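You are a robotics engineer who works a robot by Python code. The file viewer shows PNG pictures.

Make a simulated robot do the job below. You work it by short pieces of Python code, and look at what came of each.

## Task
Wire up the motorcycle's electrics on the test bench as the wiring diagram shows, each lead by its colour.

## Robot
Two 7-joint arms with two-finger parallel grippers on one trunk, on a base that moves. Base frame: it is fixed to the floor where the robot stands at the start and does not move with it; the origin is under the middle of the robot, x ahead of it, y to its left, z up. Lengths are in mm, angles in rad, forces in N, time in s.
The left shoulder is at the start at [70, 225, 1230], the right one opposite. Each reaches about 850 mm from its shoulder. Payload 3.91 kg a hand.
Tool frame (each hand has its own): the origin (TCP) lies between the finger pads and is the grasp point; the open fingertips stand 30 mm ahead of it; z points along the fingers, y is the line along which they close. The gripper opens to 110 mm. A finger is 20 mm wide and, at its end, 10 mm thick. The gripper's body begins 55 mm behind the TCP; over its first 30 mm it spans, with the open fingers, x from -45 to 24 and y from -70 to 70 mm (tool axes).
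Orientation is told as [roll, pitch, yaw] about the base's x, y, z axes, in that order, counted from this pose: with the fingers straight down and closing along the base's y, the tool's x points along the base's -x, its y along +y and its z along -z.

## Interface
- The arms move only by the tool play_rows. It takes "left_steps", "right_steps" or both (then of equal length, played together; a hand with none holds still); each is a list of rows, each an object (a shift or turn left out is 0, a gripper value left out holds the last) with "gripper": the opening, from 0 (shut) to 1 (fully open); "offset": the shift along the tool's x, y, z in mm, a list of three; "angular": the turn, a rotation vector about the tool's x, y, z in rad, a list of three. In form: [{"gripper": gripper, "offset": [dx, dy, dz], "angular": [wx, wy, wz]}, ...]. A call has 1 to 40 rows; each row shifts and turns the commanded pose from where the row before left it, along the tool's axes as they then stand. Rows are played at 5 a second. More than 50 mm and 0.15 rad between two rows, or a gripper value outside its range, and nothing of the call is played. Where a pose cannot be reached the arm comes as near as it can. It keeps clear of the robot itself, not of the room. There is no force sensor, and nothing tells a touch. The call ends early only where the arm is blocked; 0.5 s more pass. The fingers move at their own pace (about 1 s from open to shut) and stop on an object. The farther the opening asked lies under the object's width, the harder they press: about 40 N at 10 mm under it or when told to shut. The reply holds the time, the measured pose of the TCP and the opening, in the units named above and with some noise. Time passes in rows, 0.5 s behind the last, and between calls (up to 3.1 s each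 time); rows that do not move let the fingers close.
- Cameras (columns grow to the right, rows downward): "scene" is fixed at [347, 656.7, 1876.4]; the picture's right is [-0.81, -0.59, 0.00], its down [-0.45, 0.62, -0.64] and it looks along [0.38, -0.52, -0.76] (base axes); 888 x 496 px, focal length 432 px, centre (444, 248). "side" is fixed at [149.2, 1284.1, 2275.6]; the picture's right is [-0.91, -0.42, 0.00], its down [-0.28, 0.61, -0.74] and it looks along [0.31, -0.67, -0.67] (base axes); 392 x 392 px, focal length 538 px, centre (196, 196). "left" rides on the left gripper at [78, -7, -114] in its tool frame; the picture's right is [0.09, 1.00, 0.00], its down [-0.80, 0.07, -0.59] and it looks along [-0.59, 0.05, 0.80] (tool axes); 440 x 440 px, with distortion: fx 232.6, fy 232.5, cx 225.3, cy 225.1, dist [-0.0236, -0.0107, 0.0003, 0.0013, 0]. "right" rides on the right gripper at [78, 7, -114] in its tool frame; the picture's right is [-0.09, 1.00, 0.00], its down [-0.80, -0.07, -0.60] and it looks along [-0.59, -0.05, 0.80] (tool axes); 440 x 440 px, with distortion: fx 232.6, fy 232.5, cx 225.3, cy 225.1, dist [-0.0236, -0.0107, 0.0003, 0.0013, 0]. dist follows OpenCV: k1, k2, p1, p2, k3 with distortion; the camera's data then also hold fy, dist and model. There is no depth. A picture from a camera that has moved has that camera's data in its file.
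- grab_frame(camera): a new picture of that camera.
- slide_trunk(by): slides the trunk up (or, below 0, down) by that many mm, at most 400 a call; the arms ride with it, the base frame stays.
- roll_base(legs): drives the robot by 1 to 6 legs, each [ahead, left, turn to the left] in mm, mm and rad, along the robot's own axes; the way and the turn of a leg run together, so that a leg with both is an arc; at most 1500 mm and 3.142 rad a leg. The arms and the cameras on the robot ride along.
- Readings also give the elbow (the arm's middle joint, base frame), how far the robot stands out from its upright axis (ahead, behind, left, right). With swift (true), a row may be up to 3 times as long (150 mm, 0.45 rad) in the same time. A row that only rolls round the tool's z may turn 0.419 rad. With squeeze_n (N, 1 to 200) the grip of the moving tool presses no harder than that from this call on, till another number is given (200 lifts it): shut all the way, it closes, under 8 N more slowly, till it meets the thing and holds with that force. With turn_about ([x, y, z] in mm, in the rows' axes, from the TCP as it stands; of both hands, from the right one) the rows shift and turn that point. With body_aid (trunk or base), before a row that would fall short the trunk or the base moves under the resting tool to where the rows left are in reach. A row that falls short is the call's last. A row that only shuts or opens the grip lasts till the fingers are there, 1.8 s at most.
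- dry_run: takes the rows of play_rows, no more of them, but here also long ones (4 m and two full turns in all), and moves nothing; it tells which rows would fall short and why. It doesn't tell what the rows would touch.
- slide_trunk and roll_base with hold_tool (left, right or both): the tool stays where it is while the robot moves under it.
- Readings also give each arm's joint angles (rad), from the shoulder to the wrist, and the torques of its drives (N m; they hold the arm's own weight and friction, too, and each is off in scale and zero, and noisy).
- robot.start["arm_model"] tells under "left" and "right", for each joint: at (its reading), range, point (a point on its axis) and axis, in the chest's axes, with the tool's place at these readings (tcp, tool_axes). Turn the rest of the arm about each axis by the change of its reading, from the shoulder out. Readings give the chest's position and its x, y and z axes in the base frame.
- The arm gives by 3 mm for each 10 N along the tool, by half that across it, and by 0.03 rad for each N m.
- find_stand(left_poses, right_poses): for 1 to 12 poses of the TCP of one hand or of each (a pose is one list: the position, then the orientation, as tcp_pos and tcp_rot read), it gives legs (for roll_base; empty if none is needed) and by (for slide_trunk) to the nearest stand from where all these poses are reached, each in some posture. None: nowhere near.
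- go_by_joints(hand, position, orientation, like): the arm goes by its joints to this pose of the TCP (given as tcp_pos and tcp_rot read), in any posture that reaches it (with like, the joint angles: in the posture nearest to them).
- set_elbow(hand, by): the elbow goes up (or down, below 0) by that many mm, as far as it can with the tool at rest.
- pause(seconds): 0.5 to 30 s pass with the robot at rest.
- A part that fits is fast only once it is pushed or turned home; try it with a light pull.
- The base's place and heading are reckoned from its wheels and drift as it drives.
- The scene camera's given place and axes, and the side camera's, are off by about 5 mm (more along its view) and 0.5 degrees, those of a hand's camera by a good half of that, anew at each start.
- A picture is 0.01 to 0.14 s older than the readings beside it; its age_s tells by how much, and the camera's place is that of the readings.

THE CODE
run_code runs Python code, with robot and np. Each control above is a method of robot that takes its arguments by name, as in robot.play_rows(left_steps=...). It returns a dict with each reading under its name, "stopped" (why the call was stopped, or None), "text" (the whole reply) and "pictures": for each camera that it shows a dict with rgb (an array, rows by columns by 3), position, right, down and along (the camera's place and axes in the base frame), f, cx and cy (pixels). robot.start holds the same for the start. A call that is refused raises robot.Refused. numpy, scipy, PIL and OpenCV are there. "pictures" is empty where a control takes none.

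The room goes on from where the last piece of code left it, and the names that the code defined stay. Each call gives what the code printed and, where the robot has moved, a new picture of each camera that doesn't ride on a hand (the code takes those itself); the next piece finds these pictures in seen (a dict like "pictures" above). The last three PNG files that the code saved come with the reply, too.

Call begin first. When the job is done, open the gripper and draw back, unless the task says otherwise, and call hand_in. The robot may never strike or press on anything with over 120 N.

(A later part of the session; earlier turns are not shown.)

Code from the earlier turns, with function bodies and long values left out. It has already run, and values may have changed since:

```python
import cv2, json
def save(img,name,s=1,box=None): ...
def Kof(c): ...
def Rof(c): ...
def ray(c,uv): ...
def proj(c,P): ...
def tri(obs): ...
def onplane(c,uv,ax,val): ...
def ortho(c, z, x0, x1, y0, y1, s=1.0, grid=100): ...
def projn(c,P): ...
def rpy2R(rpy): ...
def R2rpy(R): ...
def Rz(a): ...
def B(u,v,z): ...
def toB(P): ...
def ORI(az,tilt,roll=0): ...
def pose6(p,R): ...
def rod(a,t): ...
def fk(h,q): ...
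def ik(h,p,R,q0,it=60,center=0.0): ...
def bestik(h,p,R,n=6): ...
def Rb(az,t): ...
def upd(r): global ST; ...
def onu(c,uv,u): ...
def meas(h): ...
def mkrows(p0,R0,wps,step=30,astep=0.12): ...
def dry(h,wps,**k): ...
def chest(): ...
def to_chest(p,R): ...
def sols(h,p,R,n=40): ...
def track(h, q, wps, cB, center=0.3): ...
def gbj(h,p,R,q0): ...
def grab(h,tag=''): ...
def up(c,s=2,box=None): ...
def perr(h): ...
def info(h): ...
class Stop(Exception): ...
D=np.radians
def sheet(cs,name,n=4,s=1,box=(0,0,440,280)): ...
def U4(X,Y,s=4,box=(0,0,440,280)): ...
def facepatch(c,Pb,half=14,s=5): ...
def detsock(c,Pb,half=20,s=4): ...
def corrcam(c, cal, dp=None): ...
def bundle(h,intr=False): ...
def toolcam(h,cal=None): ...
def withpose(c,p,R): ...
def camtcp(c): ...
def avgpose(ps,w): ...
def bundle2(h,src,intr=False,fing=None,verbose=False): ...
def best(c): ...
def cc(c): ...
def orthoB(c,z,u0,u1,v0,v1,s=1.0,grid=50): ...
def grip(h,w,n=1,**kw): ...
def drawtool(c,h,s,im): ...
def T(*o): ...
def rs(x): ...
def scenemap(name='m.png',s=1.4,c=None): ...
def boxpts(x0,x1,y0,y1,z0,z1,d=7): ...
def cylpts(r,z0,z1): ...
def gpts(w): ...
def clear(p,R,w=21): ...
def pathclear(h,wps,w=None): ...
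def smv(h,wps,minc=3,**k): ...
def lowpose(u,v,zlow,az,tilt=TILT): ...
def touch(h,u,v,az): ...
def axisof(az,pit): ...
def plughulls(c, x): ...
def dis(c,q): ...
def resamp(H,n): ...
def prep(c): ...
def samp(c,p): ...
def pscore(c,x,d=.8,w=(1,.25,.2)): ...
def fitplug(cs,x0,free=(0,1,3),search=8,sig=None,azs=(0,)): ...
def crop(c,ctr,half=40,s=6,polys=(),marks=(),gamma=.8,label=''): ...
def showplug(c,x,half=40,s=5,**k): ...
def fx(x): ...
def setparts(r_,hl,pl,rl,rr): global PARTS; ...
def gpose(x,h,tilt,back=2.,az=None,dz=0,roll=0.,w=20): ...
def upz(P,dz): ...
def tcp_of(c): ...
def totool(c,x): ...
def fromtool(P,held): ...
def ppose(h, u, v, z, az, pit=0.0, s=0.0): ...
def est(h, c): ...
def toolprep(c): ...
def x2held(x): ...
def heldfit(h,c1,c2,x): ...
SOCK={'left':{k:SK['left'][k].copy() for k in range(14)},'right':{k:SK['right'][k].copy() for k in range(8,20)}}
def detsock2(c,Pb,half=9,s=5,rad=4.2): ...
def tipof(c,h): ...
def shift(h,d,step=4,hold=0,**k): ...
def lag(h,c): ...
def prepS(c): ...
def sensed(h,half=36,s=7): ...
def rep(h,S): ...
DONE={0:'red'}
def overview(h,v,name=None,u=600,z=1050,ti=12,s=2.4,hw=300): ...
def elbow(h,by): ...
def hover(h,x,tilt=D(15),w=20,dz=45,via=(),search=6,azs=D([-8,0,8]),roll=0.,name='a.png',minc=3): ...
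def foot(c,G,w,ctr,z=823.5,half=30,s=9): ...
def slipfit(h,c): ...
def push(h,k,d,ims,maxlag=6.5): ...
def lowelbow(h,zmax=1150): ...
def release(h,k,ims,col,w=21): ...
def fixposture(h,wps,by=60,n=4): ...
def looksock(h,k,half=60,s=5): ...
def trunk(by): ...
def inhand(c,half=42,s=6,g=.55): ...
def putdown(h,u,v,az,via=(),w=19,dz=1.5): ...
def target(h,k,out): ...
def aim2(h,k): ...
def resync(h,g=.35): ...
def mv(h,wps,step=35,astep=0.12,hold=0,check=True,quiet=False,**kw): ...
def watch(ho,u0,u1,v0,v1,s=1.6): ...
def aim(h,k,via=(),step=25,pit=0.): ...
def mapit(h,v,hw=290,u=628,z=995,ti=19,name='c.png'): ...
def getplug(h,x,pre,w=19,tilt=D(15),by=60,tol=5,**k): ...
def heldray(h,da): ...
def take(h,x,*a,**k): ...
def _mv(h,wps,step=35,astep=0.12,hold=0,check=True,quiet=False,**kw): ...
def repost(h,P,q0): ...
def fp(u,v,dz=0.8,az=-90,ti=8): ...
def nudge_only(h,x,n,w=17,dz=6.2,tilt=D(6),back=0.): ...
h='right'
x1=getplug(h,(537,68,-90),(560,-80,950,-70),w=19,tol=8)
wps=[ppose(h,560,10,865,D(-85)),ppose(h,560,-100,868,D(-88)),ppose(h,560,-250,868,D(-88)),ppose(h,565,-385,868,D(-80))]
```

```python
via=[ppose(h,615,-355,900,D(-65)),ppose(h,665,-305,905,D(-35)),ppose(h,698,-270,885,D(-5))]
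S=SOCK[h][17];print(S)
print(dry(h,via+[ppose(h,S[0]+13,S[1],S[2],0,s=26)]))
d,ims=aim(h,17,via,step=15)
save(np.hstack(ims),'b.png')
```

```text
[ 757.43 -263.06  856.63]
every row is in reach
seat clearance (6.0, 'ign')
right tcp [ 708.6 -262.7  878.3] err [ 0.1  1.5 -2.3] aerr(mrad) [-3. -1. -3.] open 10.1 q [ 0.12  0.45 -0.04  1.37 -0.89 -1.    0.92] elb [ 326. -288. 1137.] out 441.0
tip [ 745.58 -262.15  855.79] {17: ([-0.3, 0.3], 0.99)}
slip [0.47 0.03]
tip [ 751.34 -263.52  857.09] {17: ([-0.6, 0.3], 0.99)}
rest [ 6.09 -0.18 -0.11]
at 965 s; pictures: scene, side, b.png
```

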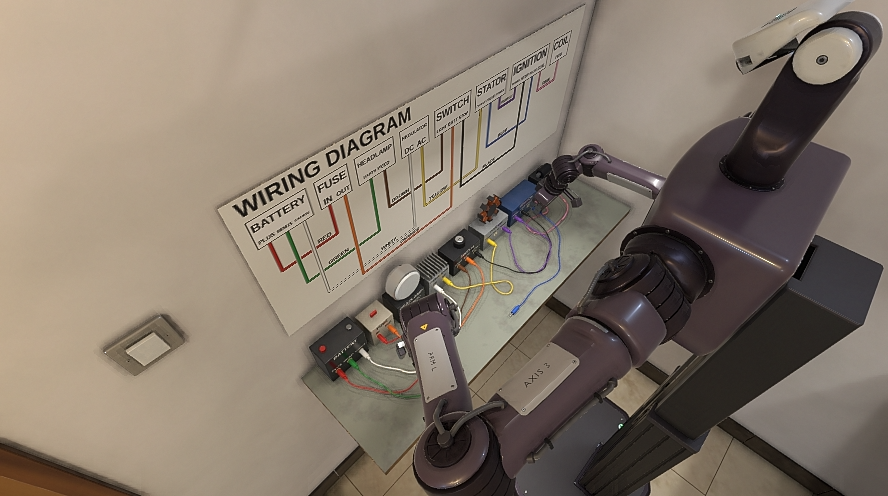

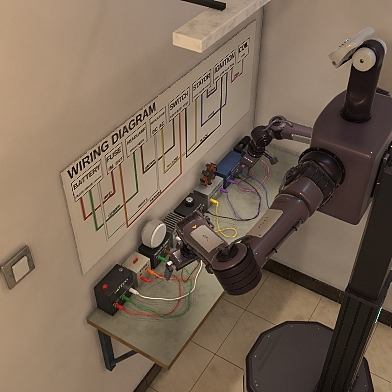

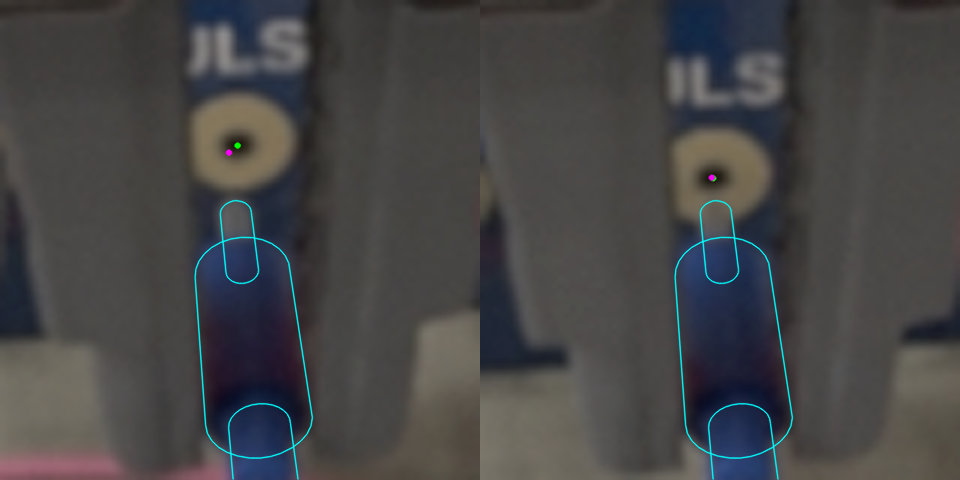

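```python
ims=push(h,17,d,ims)
release(h,17,ims,'blue')
smv(h,(B(625,-200,995),ORI(0,D(19))))
```

```text
depth/lag 1.1/-0.8,0.6,0.4 2.6/-2.3,0.9,-0.2 6.0/-2.1,0.2,0.3 8.6/-2.7,0.6,0.8 9.7/-4.4,0.5,-0.1 12.7/-3.9,1.5,0.3 12.8/-5.5,0.4,0.8 13.4/-6.9,-0.0,0.1 | tip [13.46 -0.55 -0.16] slip [-0.01  0.1 ]
seated offset [-0.79  0.24] 0.49
right tcp [ 624.2 -199.9  995.1] err [-0.8  0.1  0.1] aerr(mrad) [ 3. -1. -2.] open 21.7 q [-0.04  0.64 -0.07  1.99 -1.46 -1.01  1.77] elb [ 289. -329. 1159.] out 476.0
at 977 s; pictures: scene, side, b.png
```

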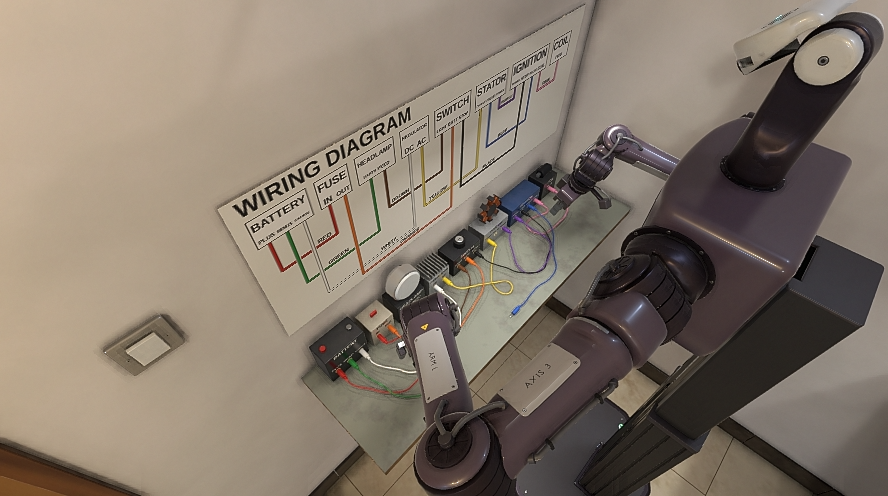

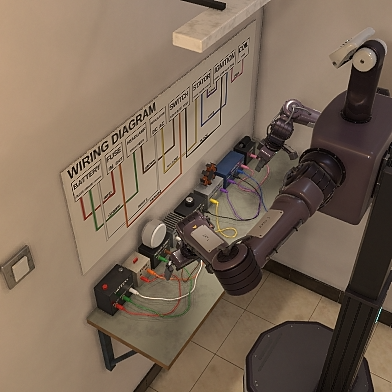

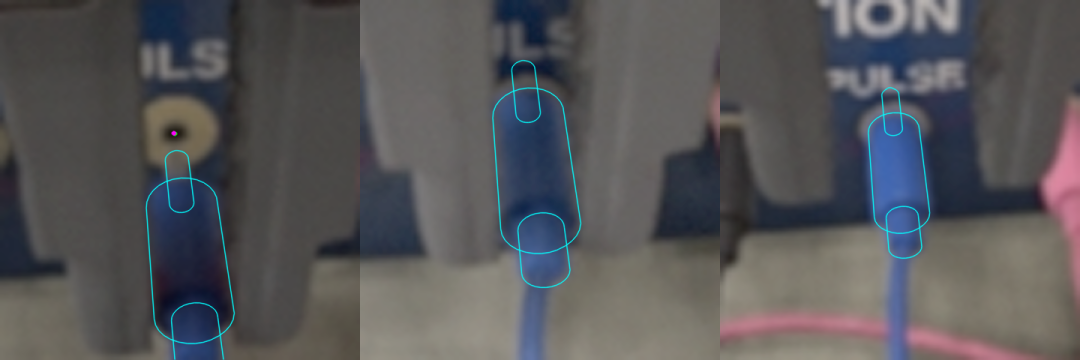

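```python
scenemap('m.png')
```

```text
at 977 s; pictures: m.png
```

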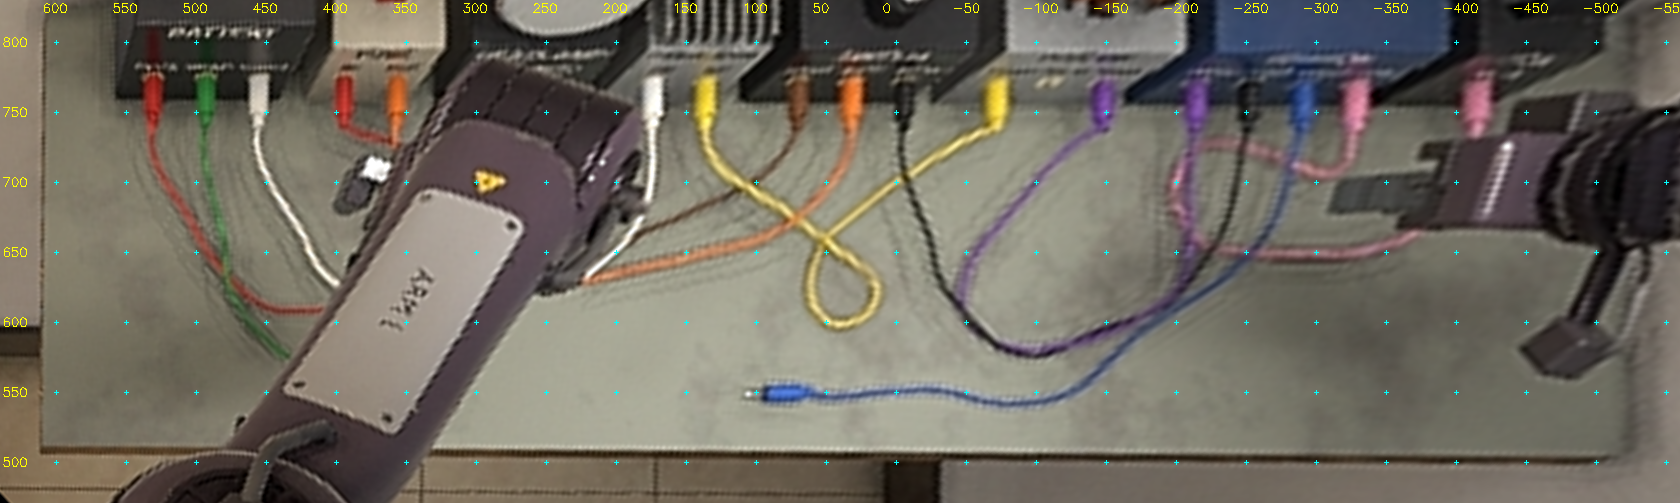

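```python
S=SOCK[h][13];print(S,clear(*ppose(h,S[0]+13,S[1],S[2],0,s=26),11))
grip(h,19)
repost(h,(B(590,-40,990),ORI(D(70),D(15))),np.array([0.7,0.55,-1.15,1.6,-1.15,-0.55,0.6]))
x1=getplug(h,(550,81,90),None,w=19,tol=8)
```

```text
[757.75 -87.88 856.72] (5.7, 'stat')
plan [ 0.63  0.75 -1.    1.94 -1.36 -0.57  1.19] 0.0 0.11 (121.6, 'rotor') zmin 990 vmin -352
None right tcp [589.6 -40.9 989.4] err [-0.3 -0.6 -0.4] aerr(mrad) [-0.  1.  1.] open 19.3 q [ 0.64  0.77 -1.02  1.96 -1.35 -0.56  1.19] elb [ 423. -353. 1227.] out 497.0
clear at grasp (150.0, 'sw')
right tcp [550.4  73.8 895.2] err [0.4 1.2 0.1] aerr(mrad) [-1.  1.  0.] open 19.3 q [ 0.7   0.46 -1.39  1.65 -1.07 -0.62  0.83] elb [ 459. -275. 1193.] out 408.0
[548.1 78.8 827.5 az 92.2 pit 0.0] 0.54
at 983 s; pictures: scene, side, a.png
```

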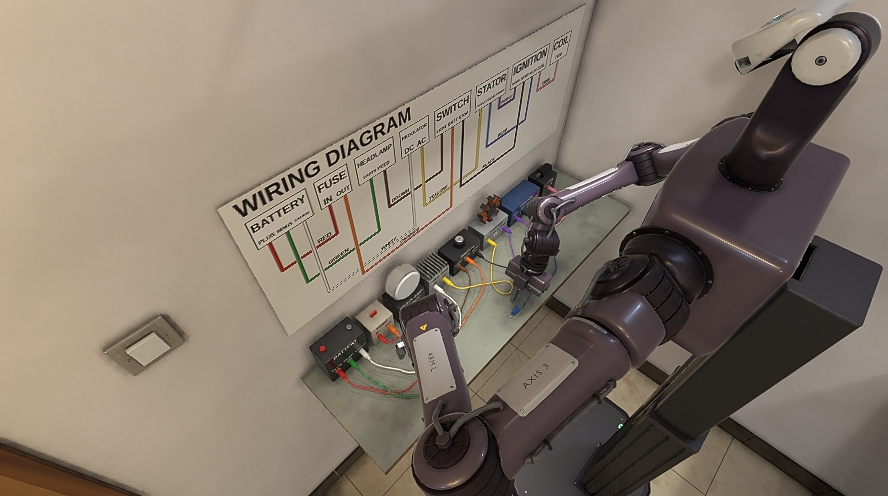

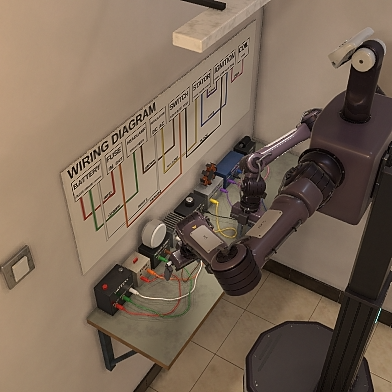

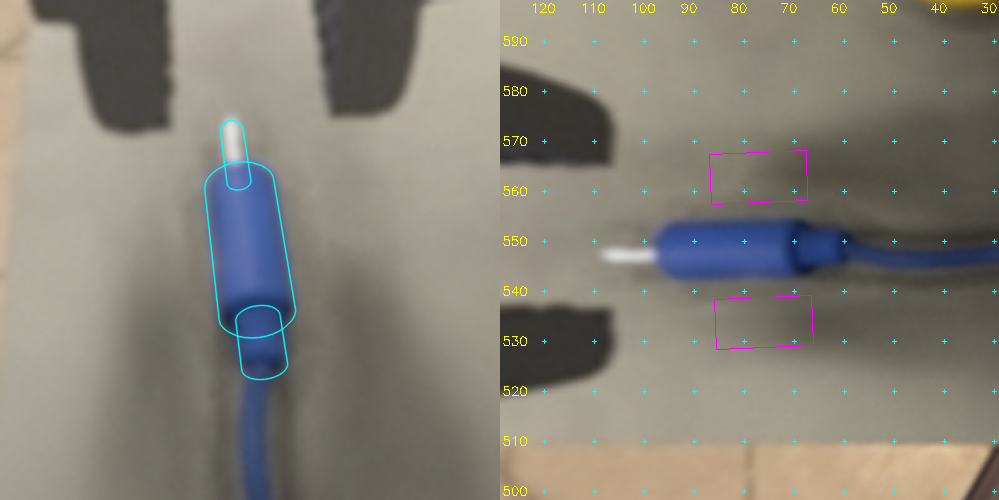

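```python
take(h,x1,w=19)
via=[ppose(h,590,60,890,D(75)),ppose(h,655,-10,905,D(38)),ppose(h,697,-75,885,D(5))]
r=dry(h,via+[ppose(h,S[0]+13,S[1],S[2],0,s=26)]);print(r)
if 'fall short' not in r:
    d,ims=aim(h,13,via,step=15)
    save(np.hstack(ims),'b.png')
```

```text
down [549.3 77.5 827.5 az 91.5 pit 0.0] ez 0.2 low 819.6 press 1.2
opening 10.4
held [-3.1   1.26 25.94] [-96.63   0.    25.76] moved [-0.17  0.3 ] 0.44 z 826.5
held [-2.97  1.19 25.72]
every row is in reach
seat clearance (4.4, 'stat')
right tcp [709.6 -88.7 881.8] err [-0.7  0.4  1. ] aerr(mrad) [-3. -1. -1.] open 10.3 q [ 0.61  0.57 -1.03  1.4  -0.95 -0.83  1.82] elb [ 435. -305. 1194.] out 452.0
tip [745.74 -88.09 857.2 ] {13: ([-0.0, -0.3], 0.98)}
slip [-0.27  0.24]
tip [751.89 -87.37 855.87] {13: ([0.0, 0.4], 0.99)}
rest [ 5.86 -0.49  1.24]
tip [751.55 -87.64 857.67] {13: ([0.5, 0.8], 0.97)}
rest [ 6.21  0.26 -0.15]
at 994 s; pictures: scene, side, t.png, b.png
```

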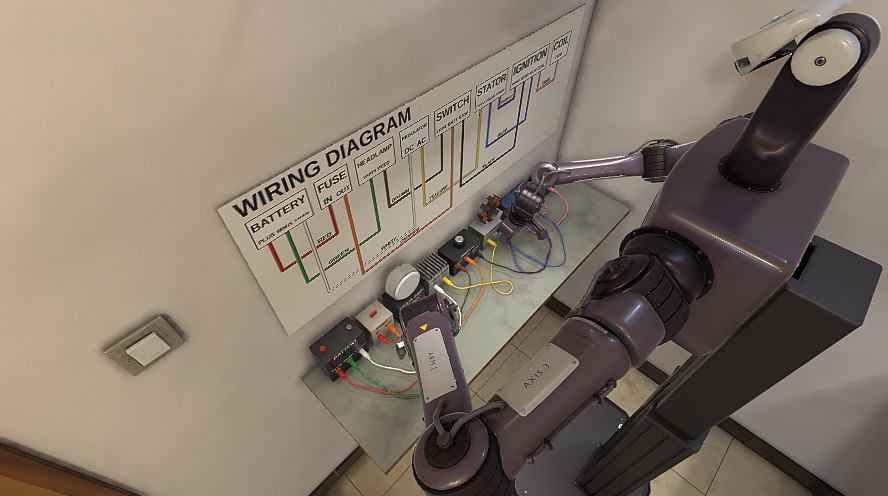

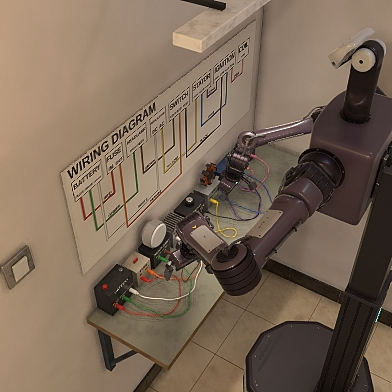

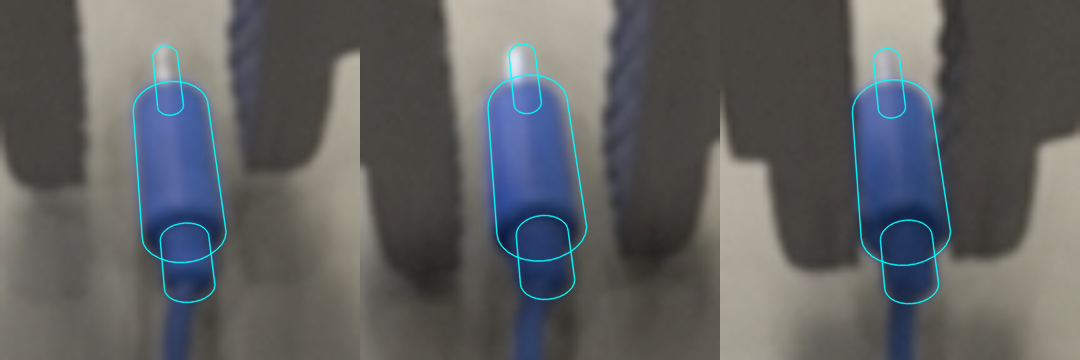

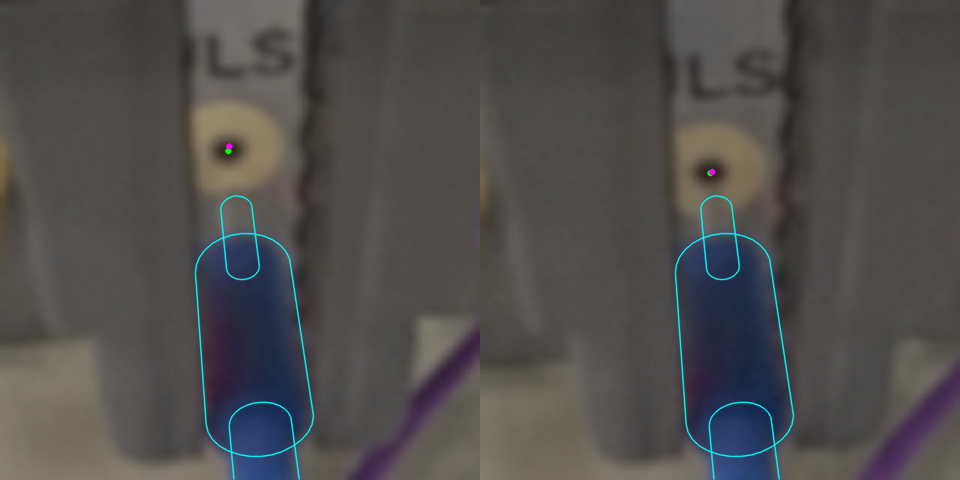

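```python
ims=push(h,13,d,ims)
release(h,13,ims,'blue')
print(DONE)
```

```text
depth/lag 0.0/-0.9,1.2,-0.6 3.0/-1.2,0.2,-1.0 5.3/-1.5,0.4,-1.0 6.2/-3.4,0.3,-1.5 7.5/-5.3,0.6,-0.9 9.1/-6.9,1.6,-0.6 12.5/-5.0,-0.1,-0.6 12.3/-7.1,0.2,-0.8 | tip [13.   -0.13 -0.62] slip [-0.66  0.12]
seated offset [-0.12  0.24] 0.49
{0: 'red', 3: 'red', 19: 'pink', 18: 'pink', 15: 'purple', 14: 'purple', 6: 'brown', 9: 'brown', 8: 'yellow', 12: 'yellow', 4: 'orange', 10: 'orange', 2: 'white', 7: 'white', 1: 'green', 5: 'green', 16: 'black', 11: 'black', 17: 'blue', 13: 'blue'}
at 1004 s; pictures: scene, side, b.png
```

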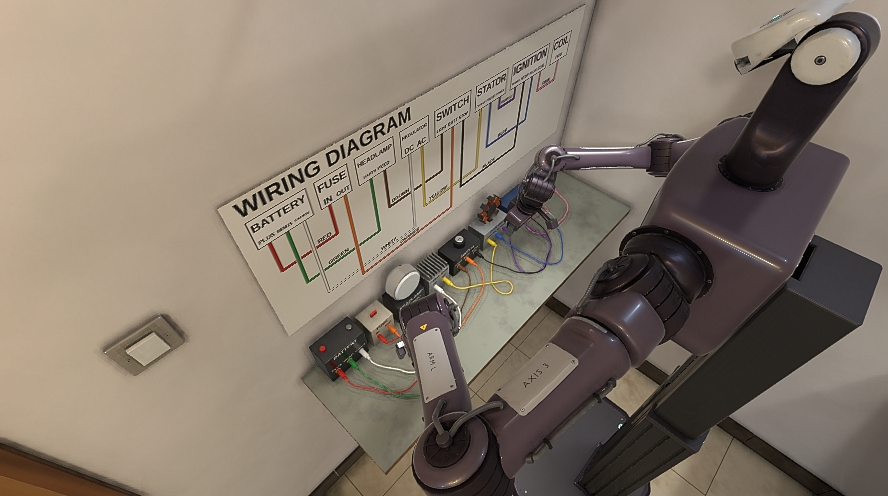

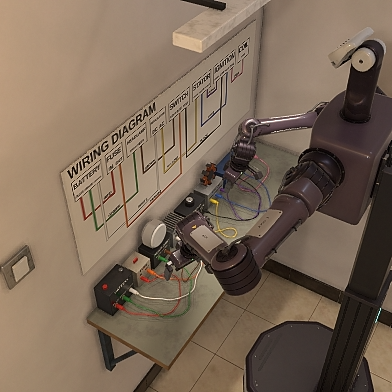

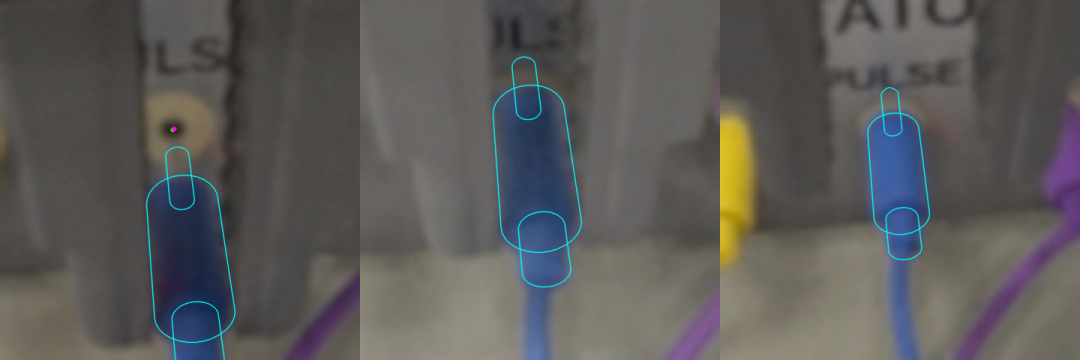

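```python
h='right'
smv(h,(B(665,-88,945),ORI(0,D(15))),quiet=True);grip(h,110)
RES={}
def inspect_at(h,v,ks):
    P=(B(672,v,935),ORI(0,D(15)))
    r=dry(h,[P])
    if 'fall short' in r: print(r)
    smv(h,P,hold=1,quiet=True)
    c=prep(grab(h))
    for k in ks:
        S=SOCK[h][k];xs=np.array([S[0]-13,S[1],S[2],0,0]);xf,s_=fitplug([c],xs,free=(0,1),search=0)
        RES[k]=((xf-xs)[:2],s_,showplug(c,xs,32,5));print(k,DONE[k],(xf-xs)[:2],round(s_,2))
    return c
cs=[inspect_at(h,-88,[12,13,14]),inspect_at(h,-226,[15,16,17]),inspect_at(h,-335,[18,19])]
save(np.hstack([up(c['rgb'],1.5) if False else cv2.resize(c['rgb'],None,fx=1.4,fy=1.4,interpolation=cv2.INTER_CUBIC) for c in cs]),'a.png')
ims_=[RES[k][2] for k in range(12,20)]
save(np.vstack([np.hstack(ims_[:4]),np.hstack(ims_[4:])]),'b.png');print(info(h))
```

```text
12 yellow [0.62 0.19] 0.63
13 blue [-0.62  0.64] 0.53
14 purple [ 0.53 -0.1 ] 0.54
guard [ 336. -358. 1188.] 504.0
15 purple [-0.77  0.06] 0.57
16 black [-1.99 -0.46] 0.29
17 blue [-0.28 -0.26] 0.53
guard [ 306. -337. 1161.] 515.0
18 pink [-0.46  0.46] 0.56
19 pink [-0.4   0.02] 0.54
right tcp [ 672.2 -333.6  935.7] err [0.2 0.9 0.5] aerr(mrad) [-1. -1. -1.] open 109.9 q [ 0.03  0.64  0.11  1.51 -1.23 -0.88  1.17] elb [ 306. -337. 1161.] out 515.0
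at 1012 s; pictures: scene, side, a.png, b.png
```

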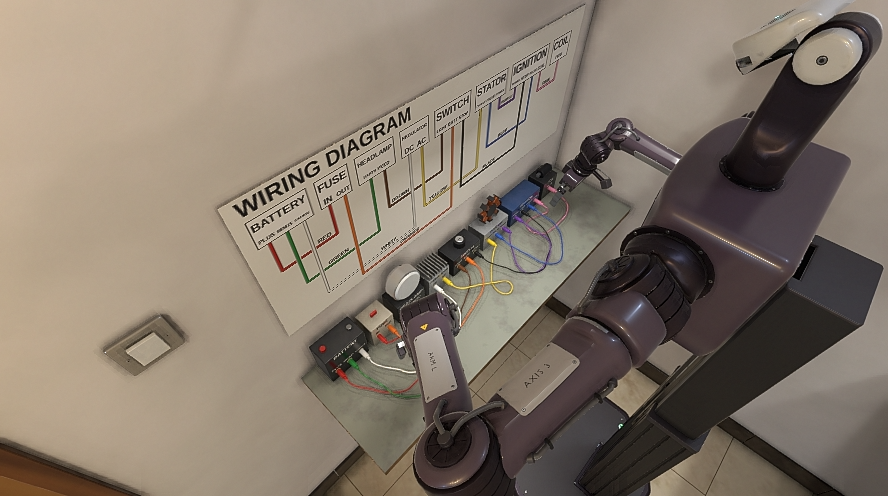

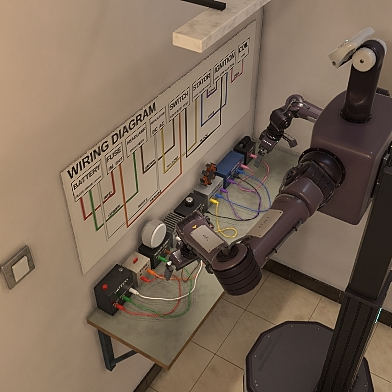

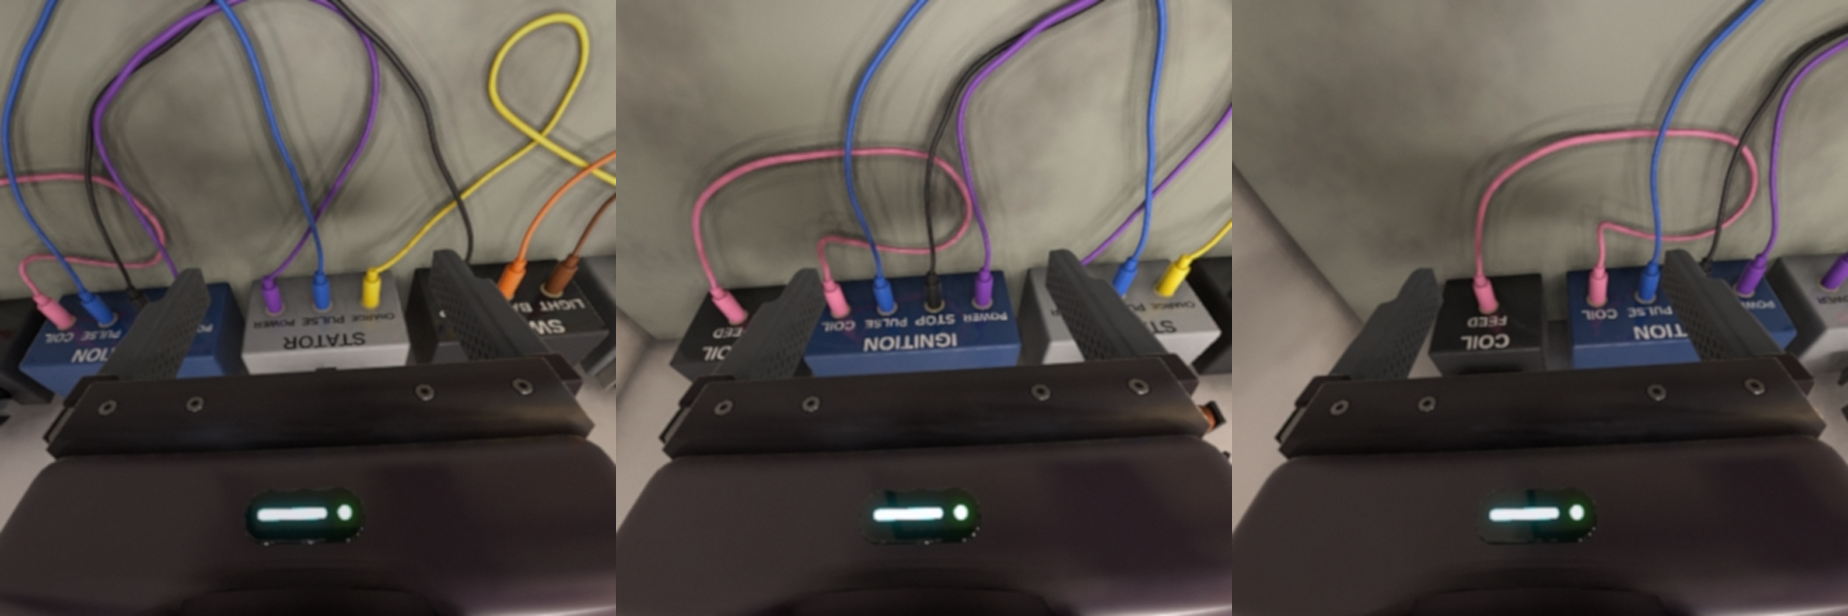

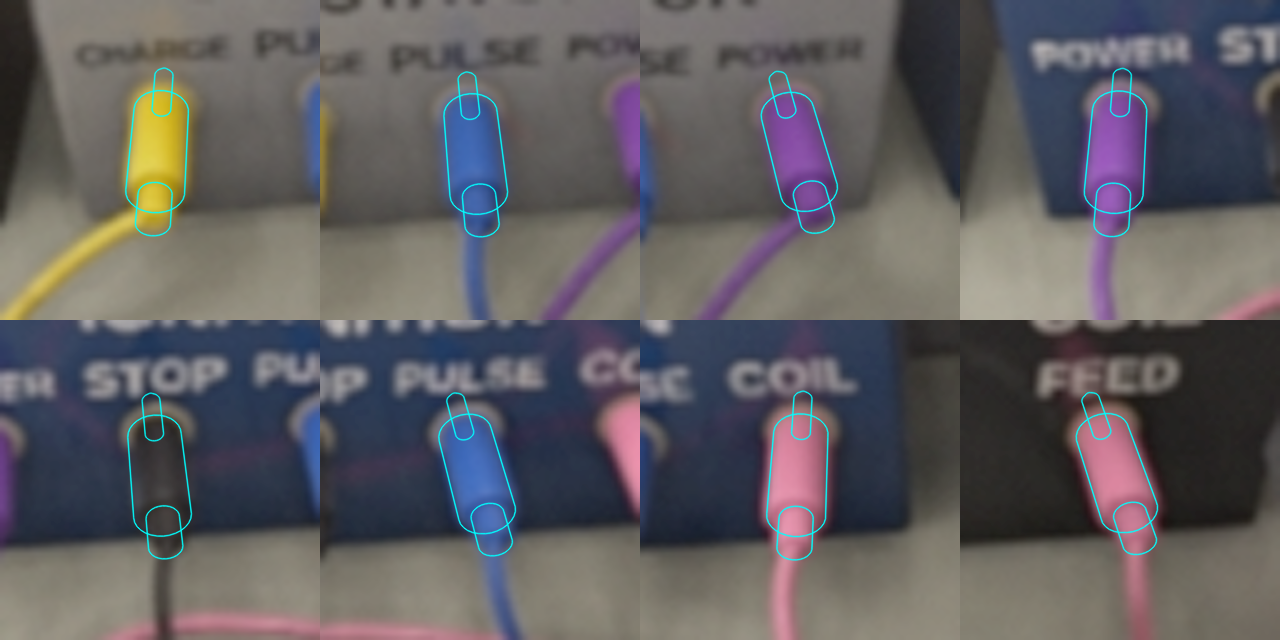

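```python
outs=[]
for P in [(B(695,-226,915),ORI(0,D(8))),(B(680,-190,930),ORI(D(-40),D(10)))]:
    print(pathclear(h,[P]),dry(h,[P])[:100])
    smv(h,[upz(P,10),P],hold=1,quiet=True,minc=8)
    c=prep(grab(h))
    for k in (15,16,17):
        S=SOCK[h][k];xs=np.array([S[0]-13,S[1],S[2],0,0]);xf,s_=fitplug([c],xs,free=(0,1),search=0);print(k,(xf-xs)[:2],round(s_,2))
    o=orthoB(c,856.7,705,775,-320,-170,8,10)
    outs.append(np.clip(255*(o/255.)**.65,0,255).astype(np.uint8))
save(np.vstack(outs),'a.png')
```

```text
(47.9, 'ign') every row is in reach
15 [-0.27  0.78] 0.51
16 [-0.08  0.25] 0.31
17 [-0.49  0.44] 0.41
(24.1, 'stat') every row is in reach
15 [0.78 0.49] 0.47
16 [0.99 0.09] 0.29
17 [0.94 0.45] 0.48
at 1017 s; pictures: scene, side, a.png
```

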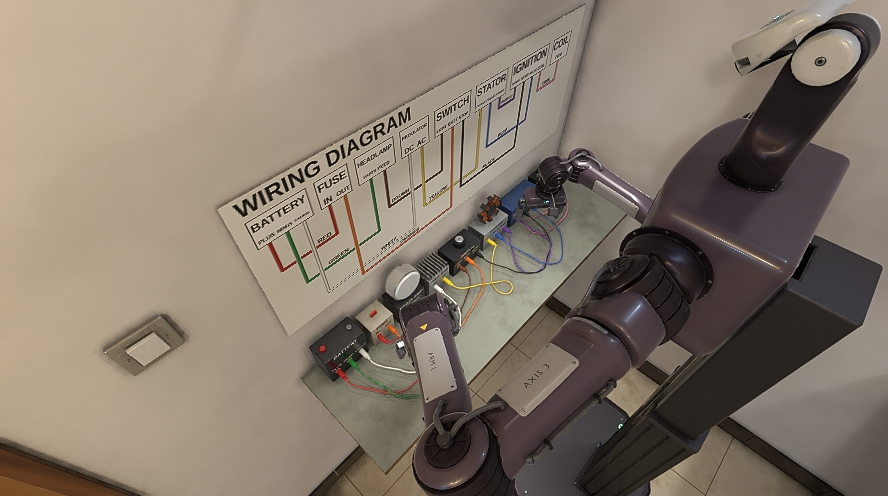

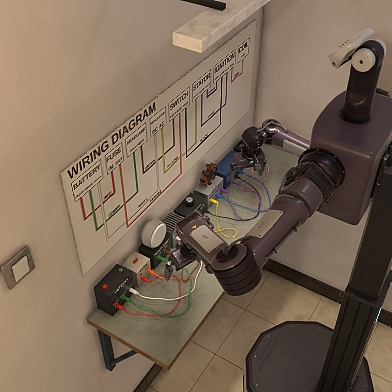

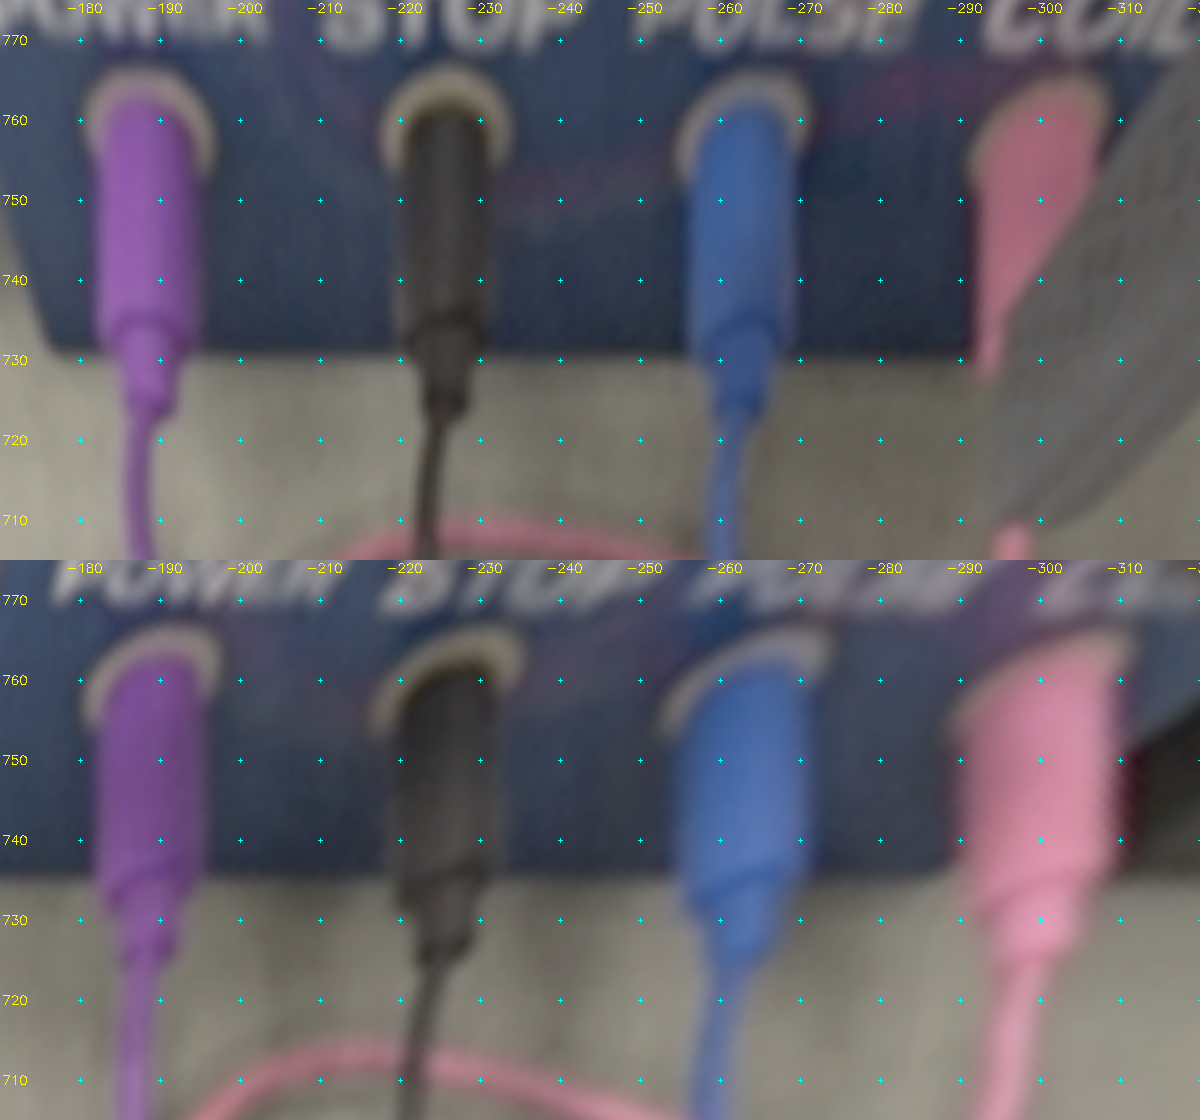

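```python
P=(B(590,-260,1020),ORI(D(-40),D(15)))
print(dry('right',[P]));smv('right',P)
h='left';print(info(h))
cs=[inspect_at(h,499,[0,1,2]),inspect_at(h,380,[3,4]),inspect_at(h,278,[5,6]),inspect_at(h,170,[7,8]),inspect_at(h,52,[9,10,11])]
ims_=[RES[k][2] for k in range(12)]
save(np.vstack([np.hstack(ims_[i:i+4]) for i in (0,4,8)]),'b.png');print(info(h))
```

```text
every row is in reach
right tcp [ 591.6 -260.2 1020.1] err [ 1.6 -0.2  0.1] aerr(mrad) [5. 1. 4.] open 109.9 q [-0.27 -0.03  0.32  2.17 -0.37 -1.68  0.75] elb [ 215. -151. 1109.] out 386.0
left tcp [602.2 381.1 998.5] err [ 1.6  0.5 -1.4] aerr(mrad) [-2.  1. -4.] open 109.7 q [ 0.6   1.45 -1.13  2.09 -0.8  -0.39  1.64] elb [ 319.  590. 1363.] out 386.0
0 red [-0.61  0.28] 0.67
1 green [-0.74  0.34] 0.62
2 white [-0.8   0.25] 0.68
3 red [1.06 0.5 ] 0.64
4 orange [0.67 0.49] 0.66
5 green [-0.43  0.74] 0.67
6 brown [-0.64  0.9 ] 0.57
7 white [0.92 1.  ] 0.66
8 yellow [0.66 0.7 ] 0.75
9 brown [0.42 0.88] 0.51
10 orange [0.36 0.85] 0.71
11 black [0.06 0.91] 0.32
left tcp [672.   50.5 933.3] err [ 0.  -1.  -1.1] aerr(mrad) [ 0.  2. -1.] open 109.7 q [ 0.79  0.2  -1.24  1.36 -1.25 -0.97  2.38] elb [ 499.  332. 1195.] out 388.0
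at 1028 s; pictures: scene, side, b.png
```

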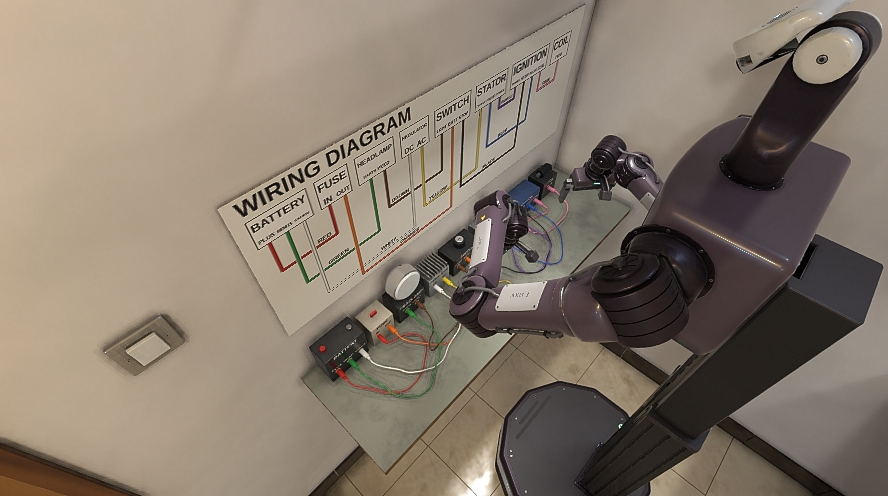

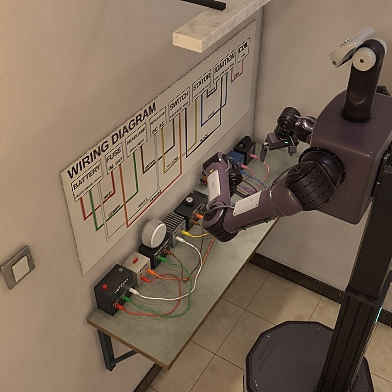

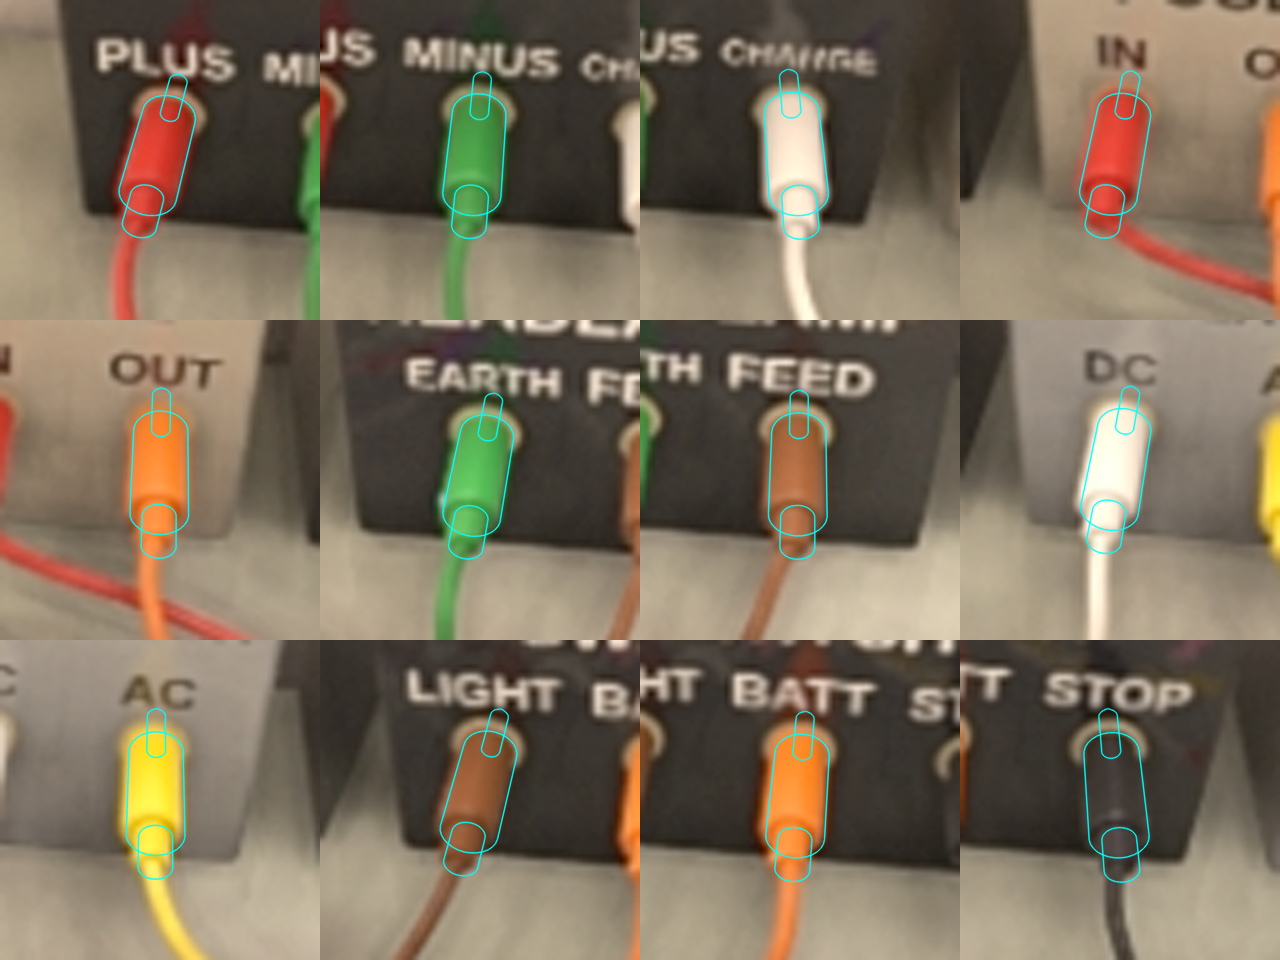

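```python
smv('left',[(B(630,150,1000),ORI(D(-10),D(15))),(B(590,300,1020),ORI(D(-10),D(15)))],quiet=True)
repost('left',(B(530,360,1060),ORI(D(45),D(15))),np.array([-0.3,0.2,0.2,2.1,-0.4,-1.6,1.2]))
P=(B(530,-270,1060),ORI(D(-45),D(15)));r=dry('right',[P]);print(r)
if 'fall short' not in r: smv('right',P)
robot.pause(seconds=2)
f=grab('scene');im=f['rgb']
save(cv2.resize(im[0:440,200:640],None,fx=3.2,fy=3.2,interpolation=cv2.INTER_CUBIC),'a.png')
scenemap('m.png',c=f)
print(info('left'));print(info('right'))
```

```text
plan [-0.45 -0.11  0.29  2.43 -0.49 -1.76  0.97] 0.0 0.08 (108.5, 'lamp') zmin 1024 vmin 147
None left tcp [ 529.7  360.7 1059.6] err [-0.2  0.4 -0.3] aerr(mrad) [-2. -1. -1.] open 109.7 q [-0.46 -0.1   0.28  2.45 -0.46 -1.76  0.95] elb [ 163.  271. 1125.] out 387.0
every row is in reach
right tcp [ 529.9 -269.4 1059.9] err [-0.1  0.6 -0.1] aerr(mrad) [-4.  2.  0.] open 109.9 q [-0.39 -0.15  0.41  2.41 -0.37 -1.75  0.7 ] elb [ 181. -121. 1116.] out 394.0
left tcp [ 529.9  360.6 1059.8] err [-0.   0.4 -0.1] aerr(mrad) [-2. -1. -1.] open 109.7 q [-0.46 -0.1   0.28  2.45 -0.46 -1.76  0.95] elb [ 163.  273. 1126.] out 394.0
right tcp [ 529.9 -269.4 1059.9] err [-0.   0.4 -0.1] aerr(mrad) [-2.  1.  0.] open 109.9 q [-0.39 -0.15  0.41  2.41 -0.37 -1.75  0.7 ] elb [ 181. -121. 1116.] out 394.0
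at 1038 s; pictures: scene, side, a.png, m.png
```

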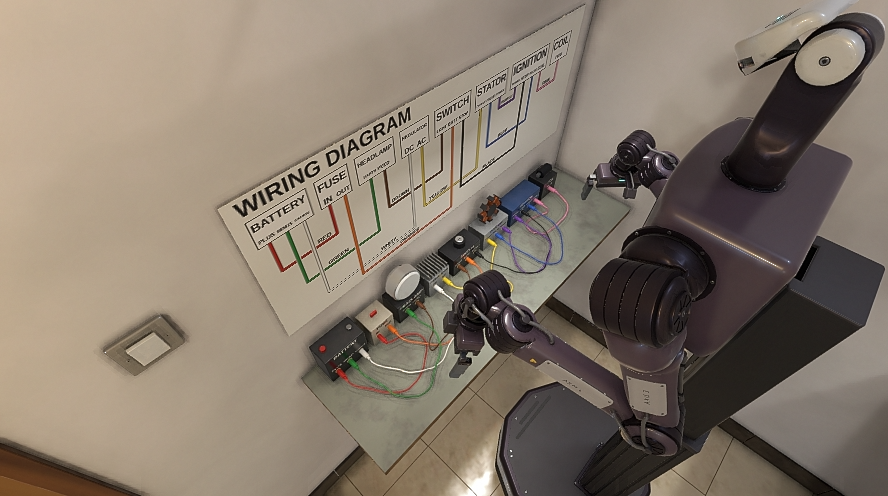

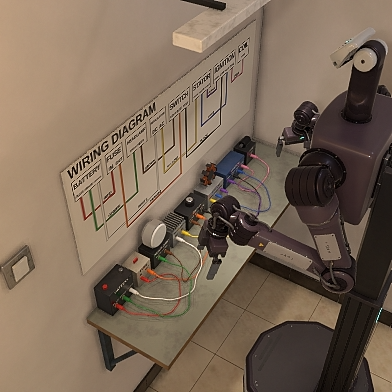

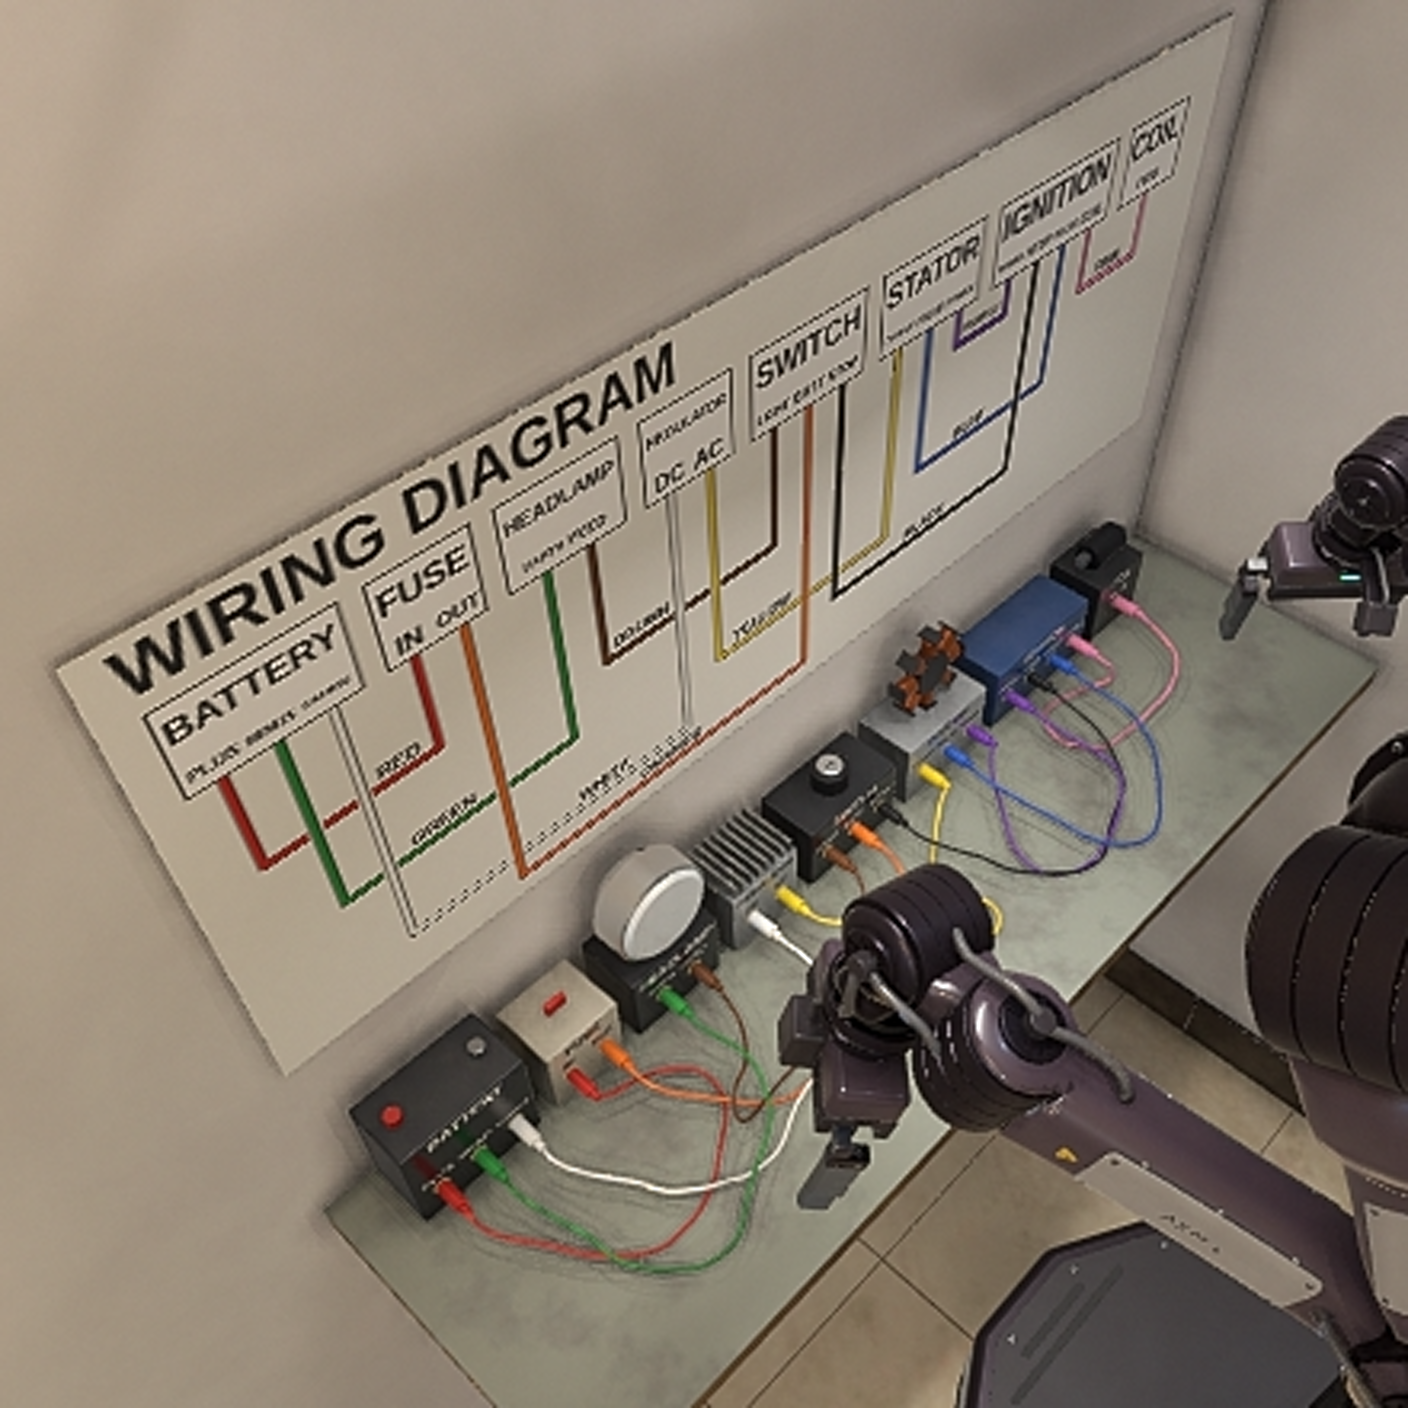

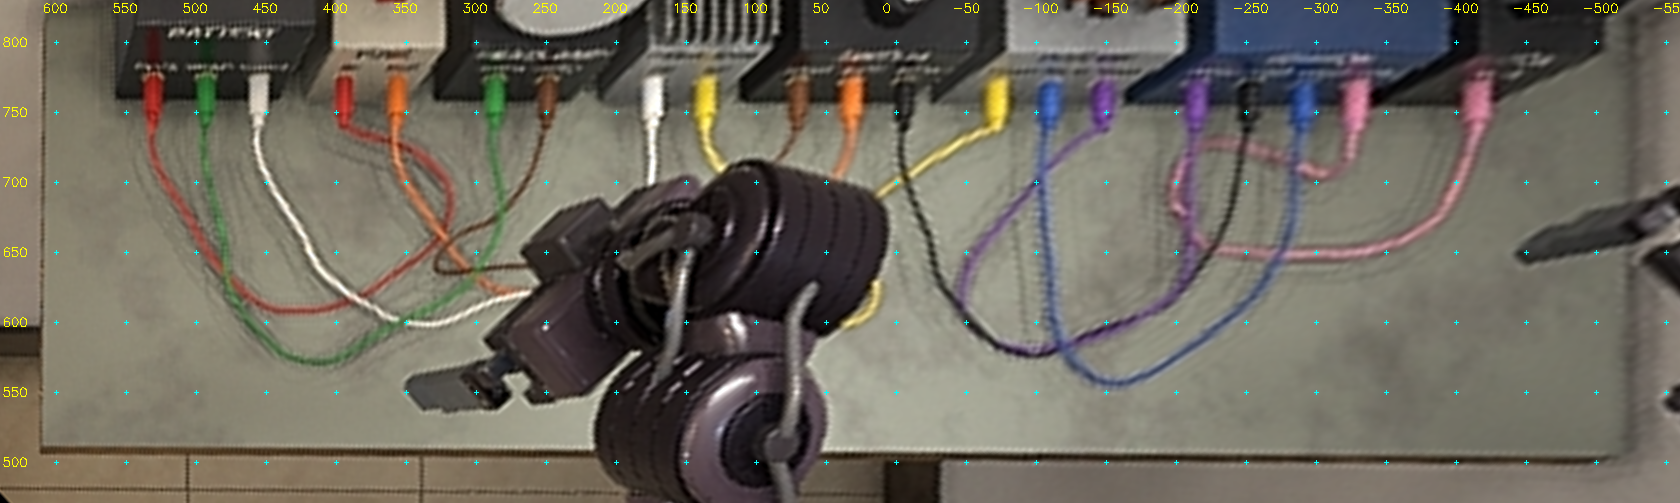

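Request:
hand_in()

```text
Handed in.
```

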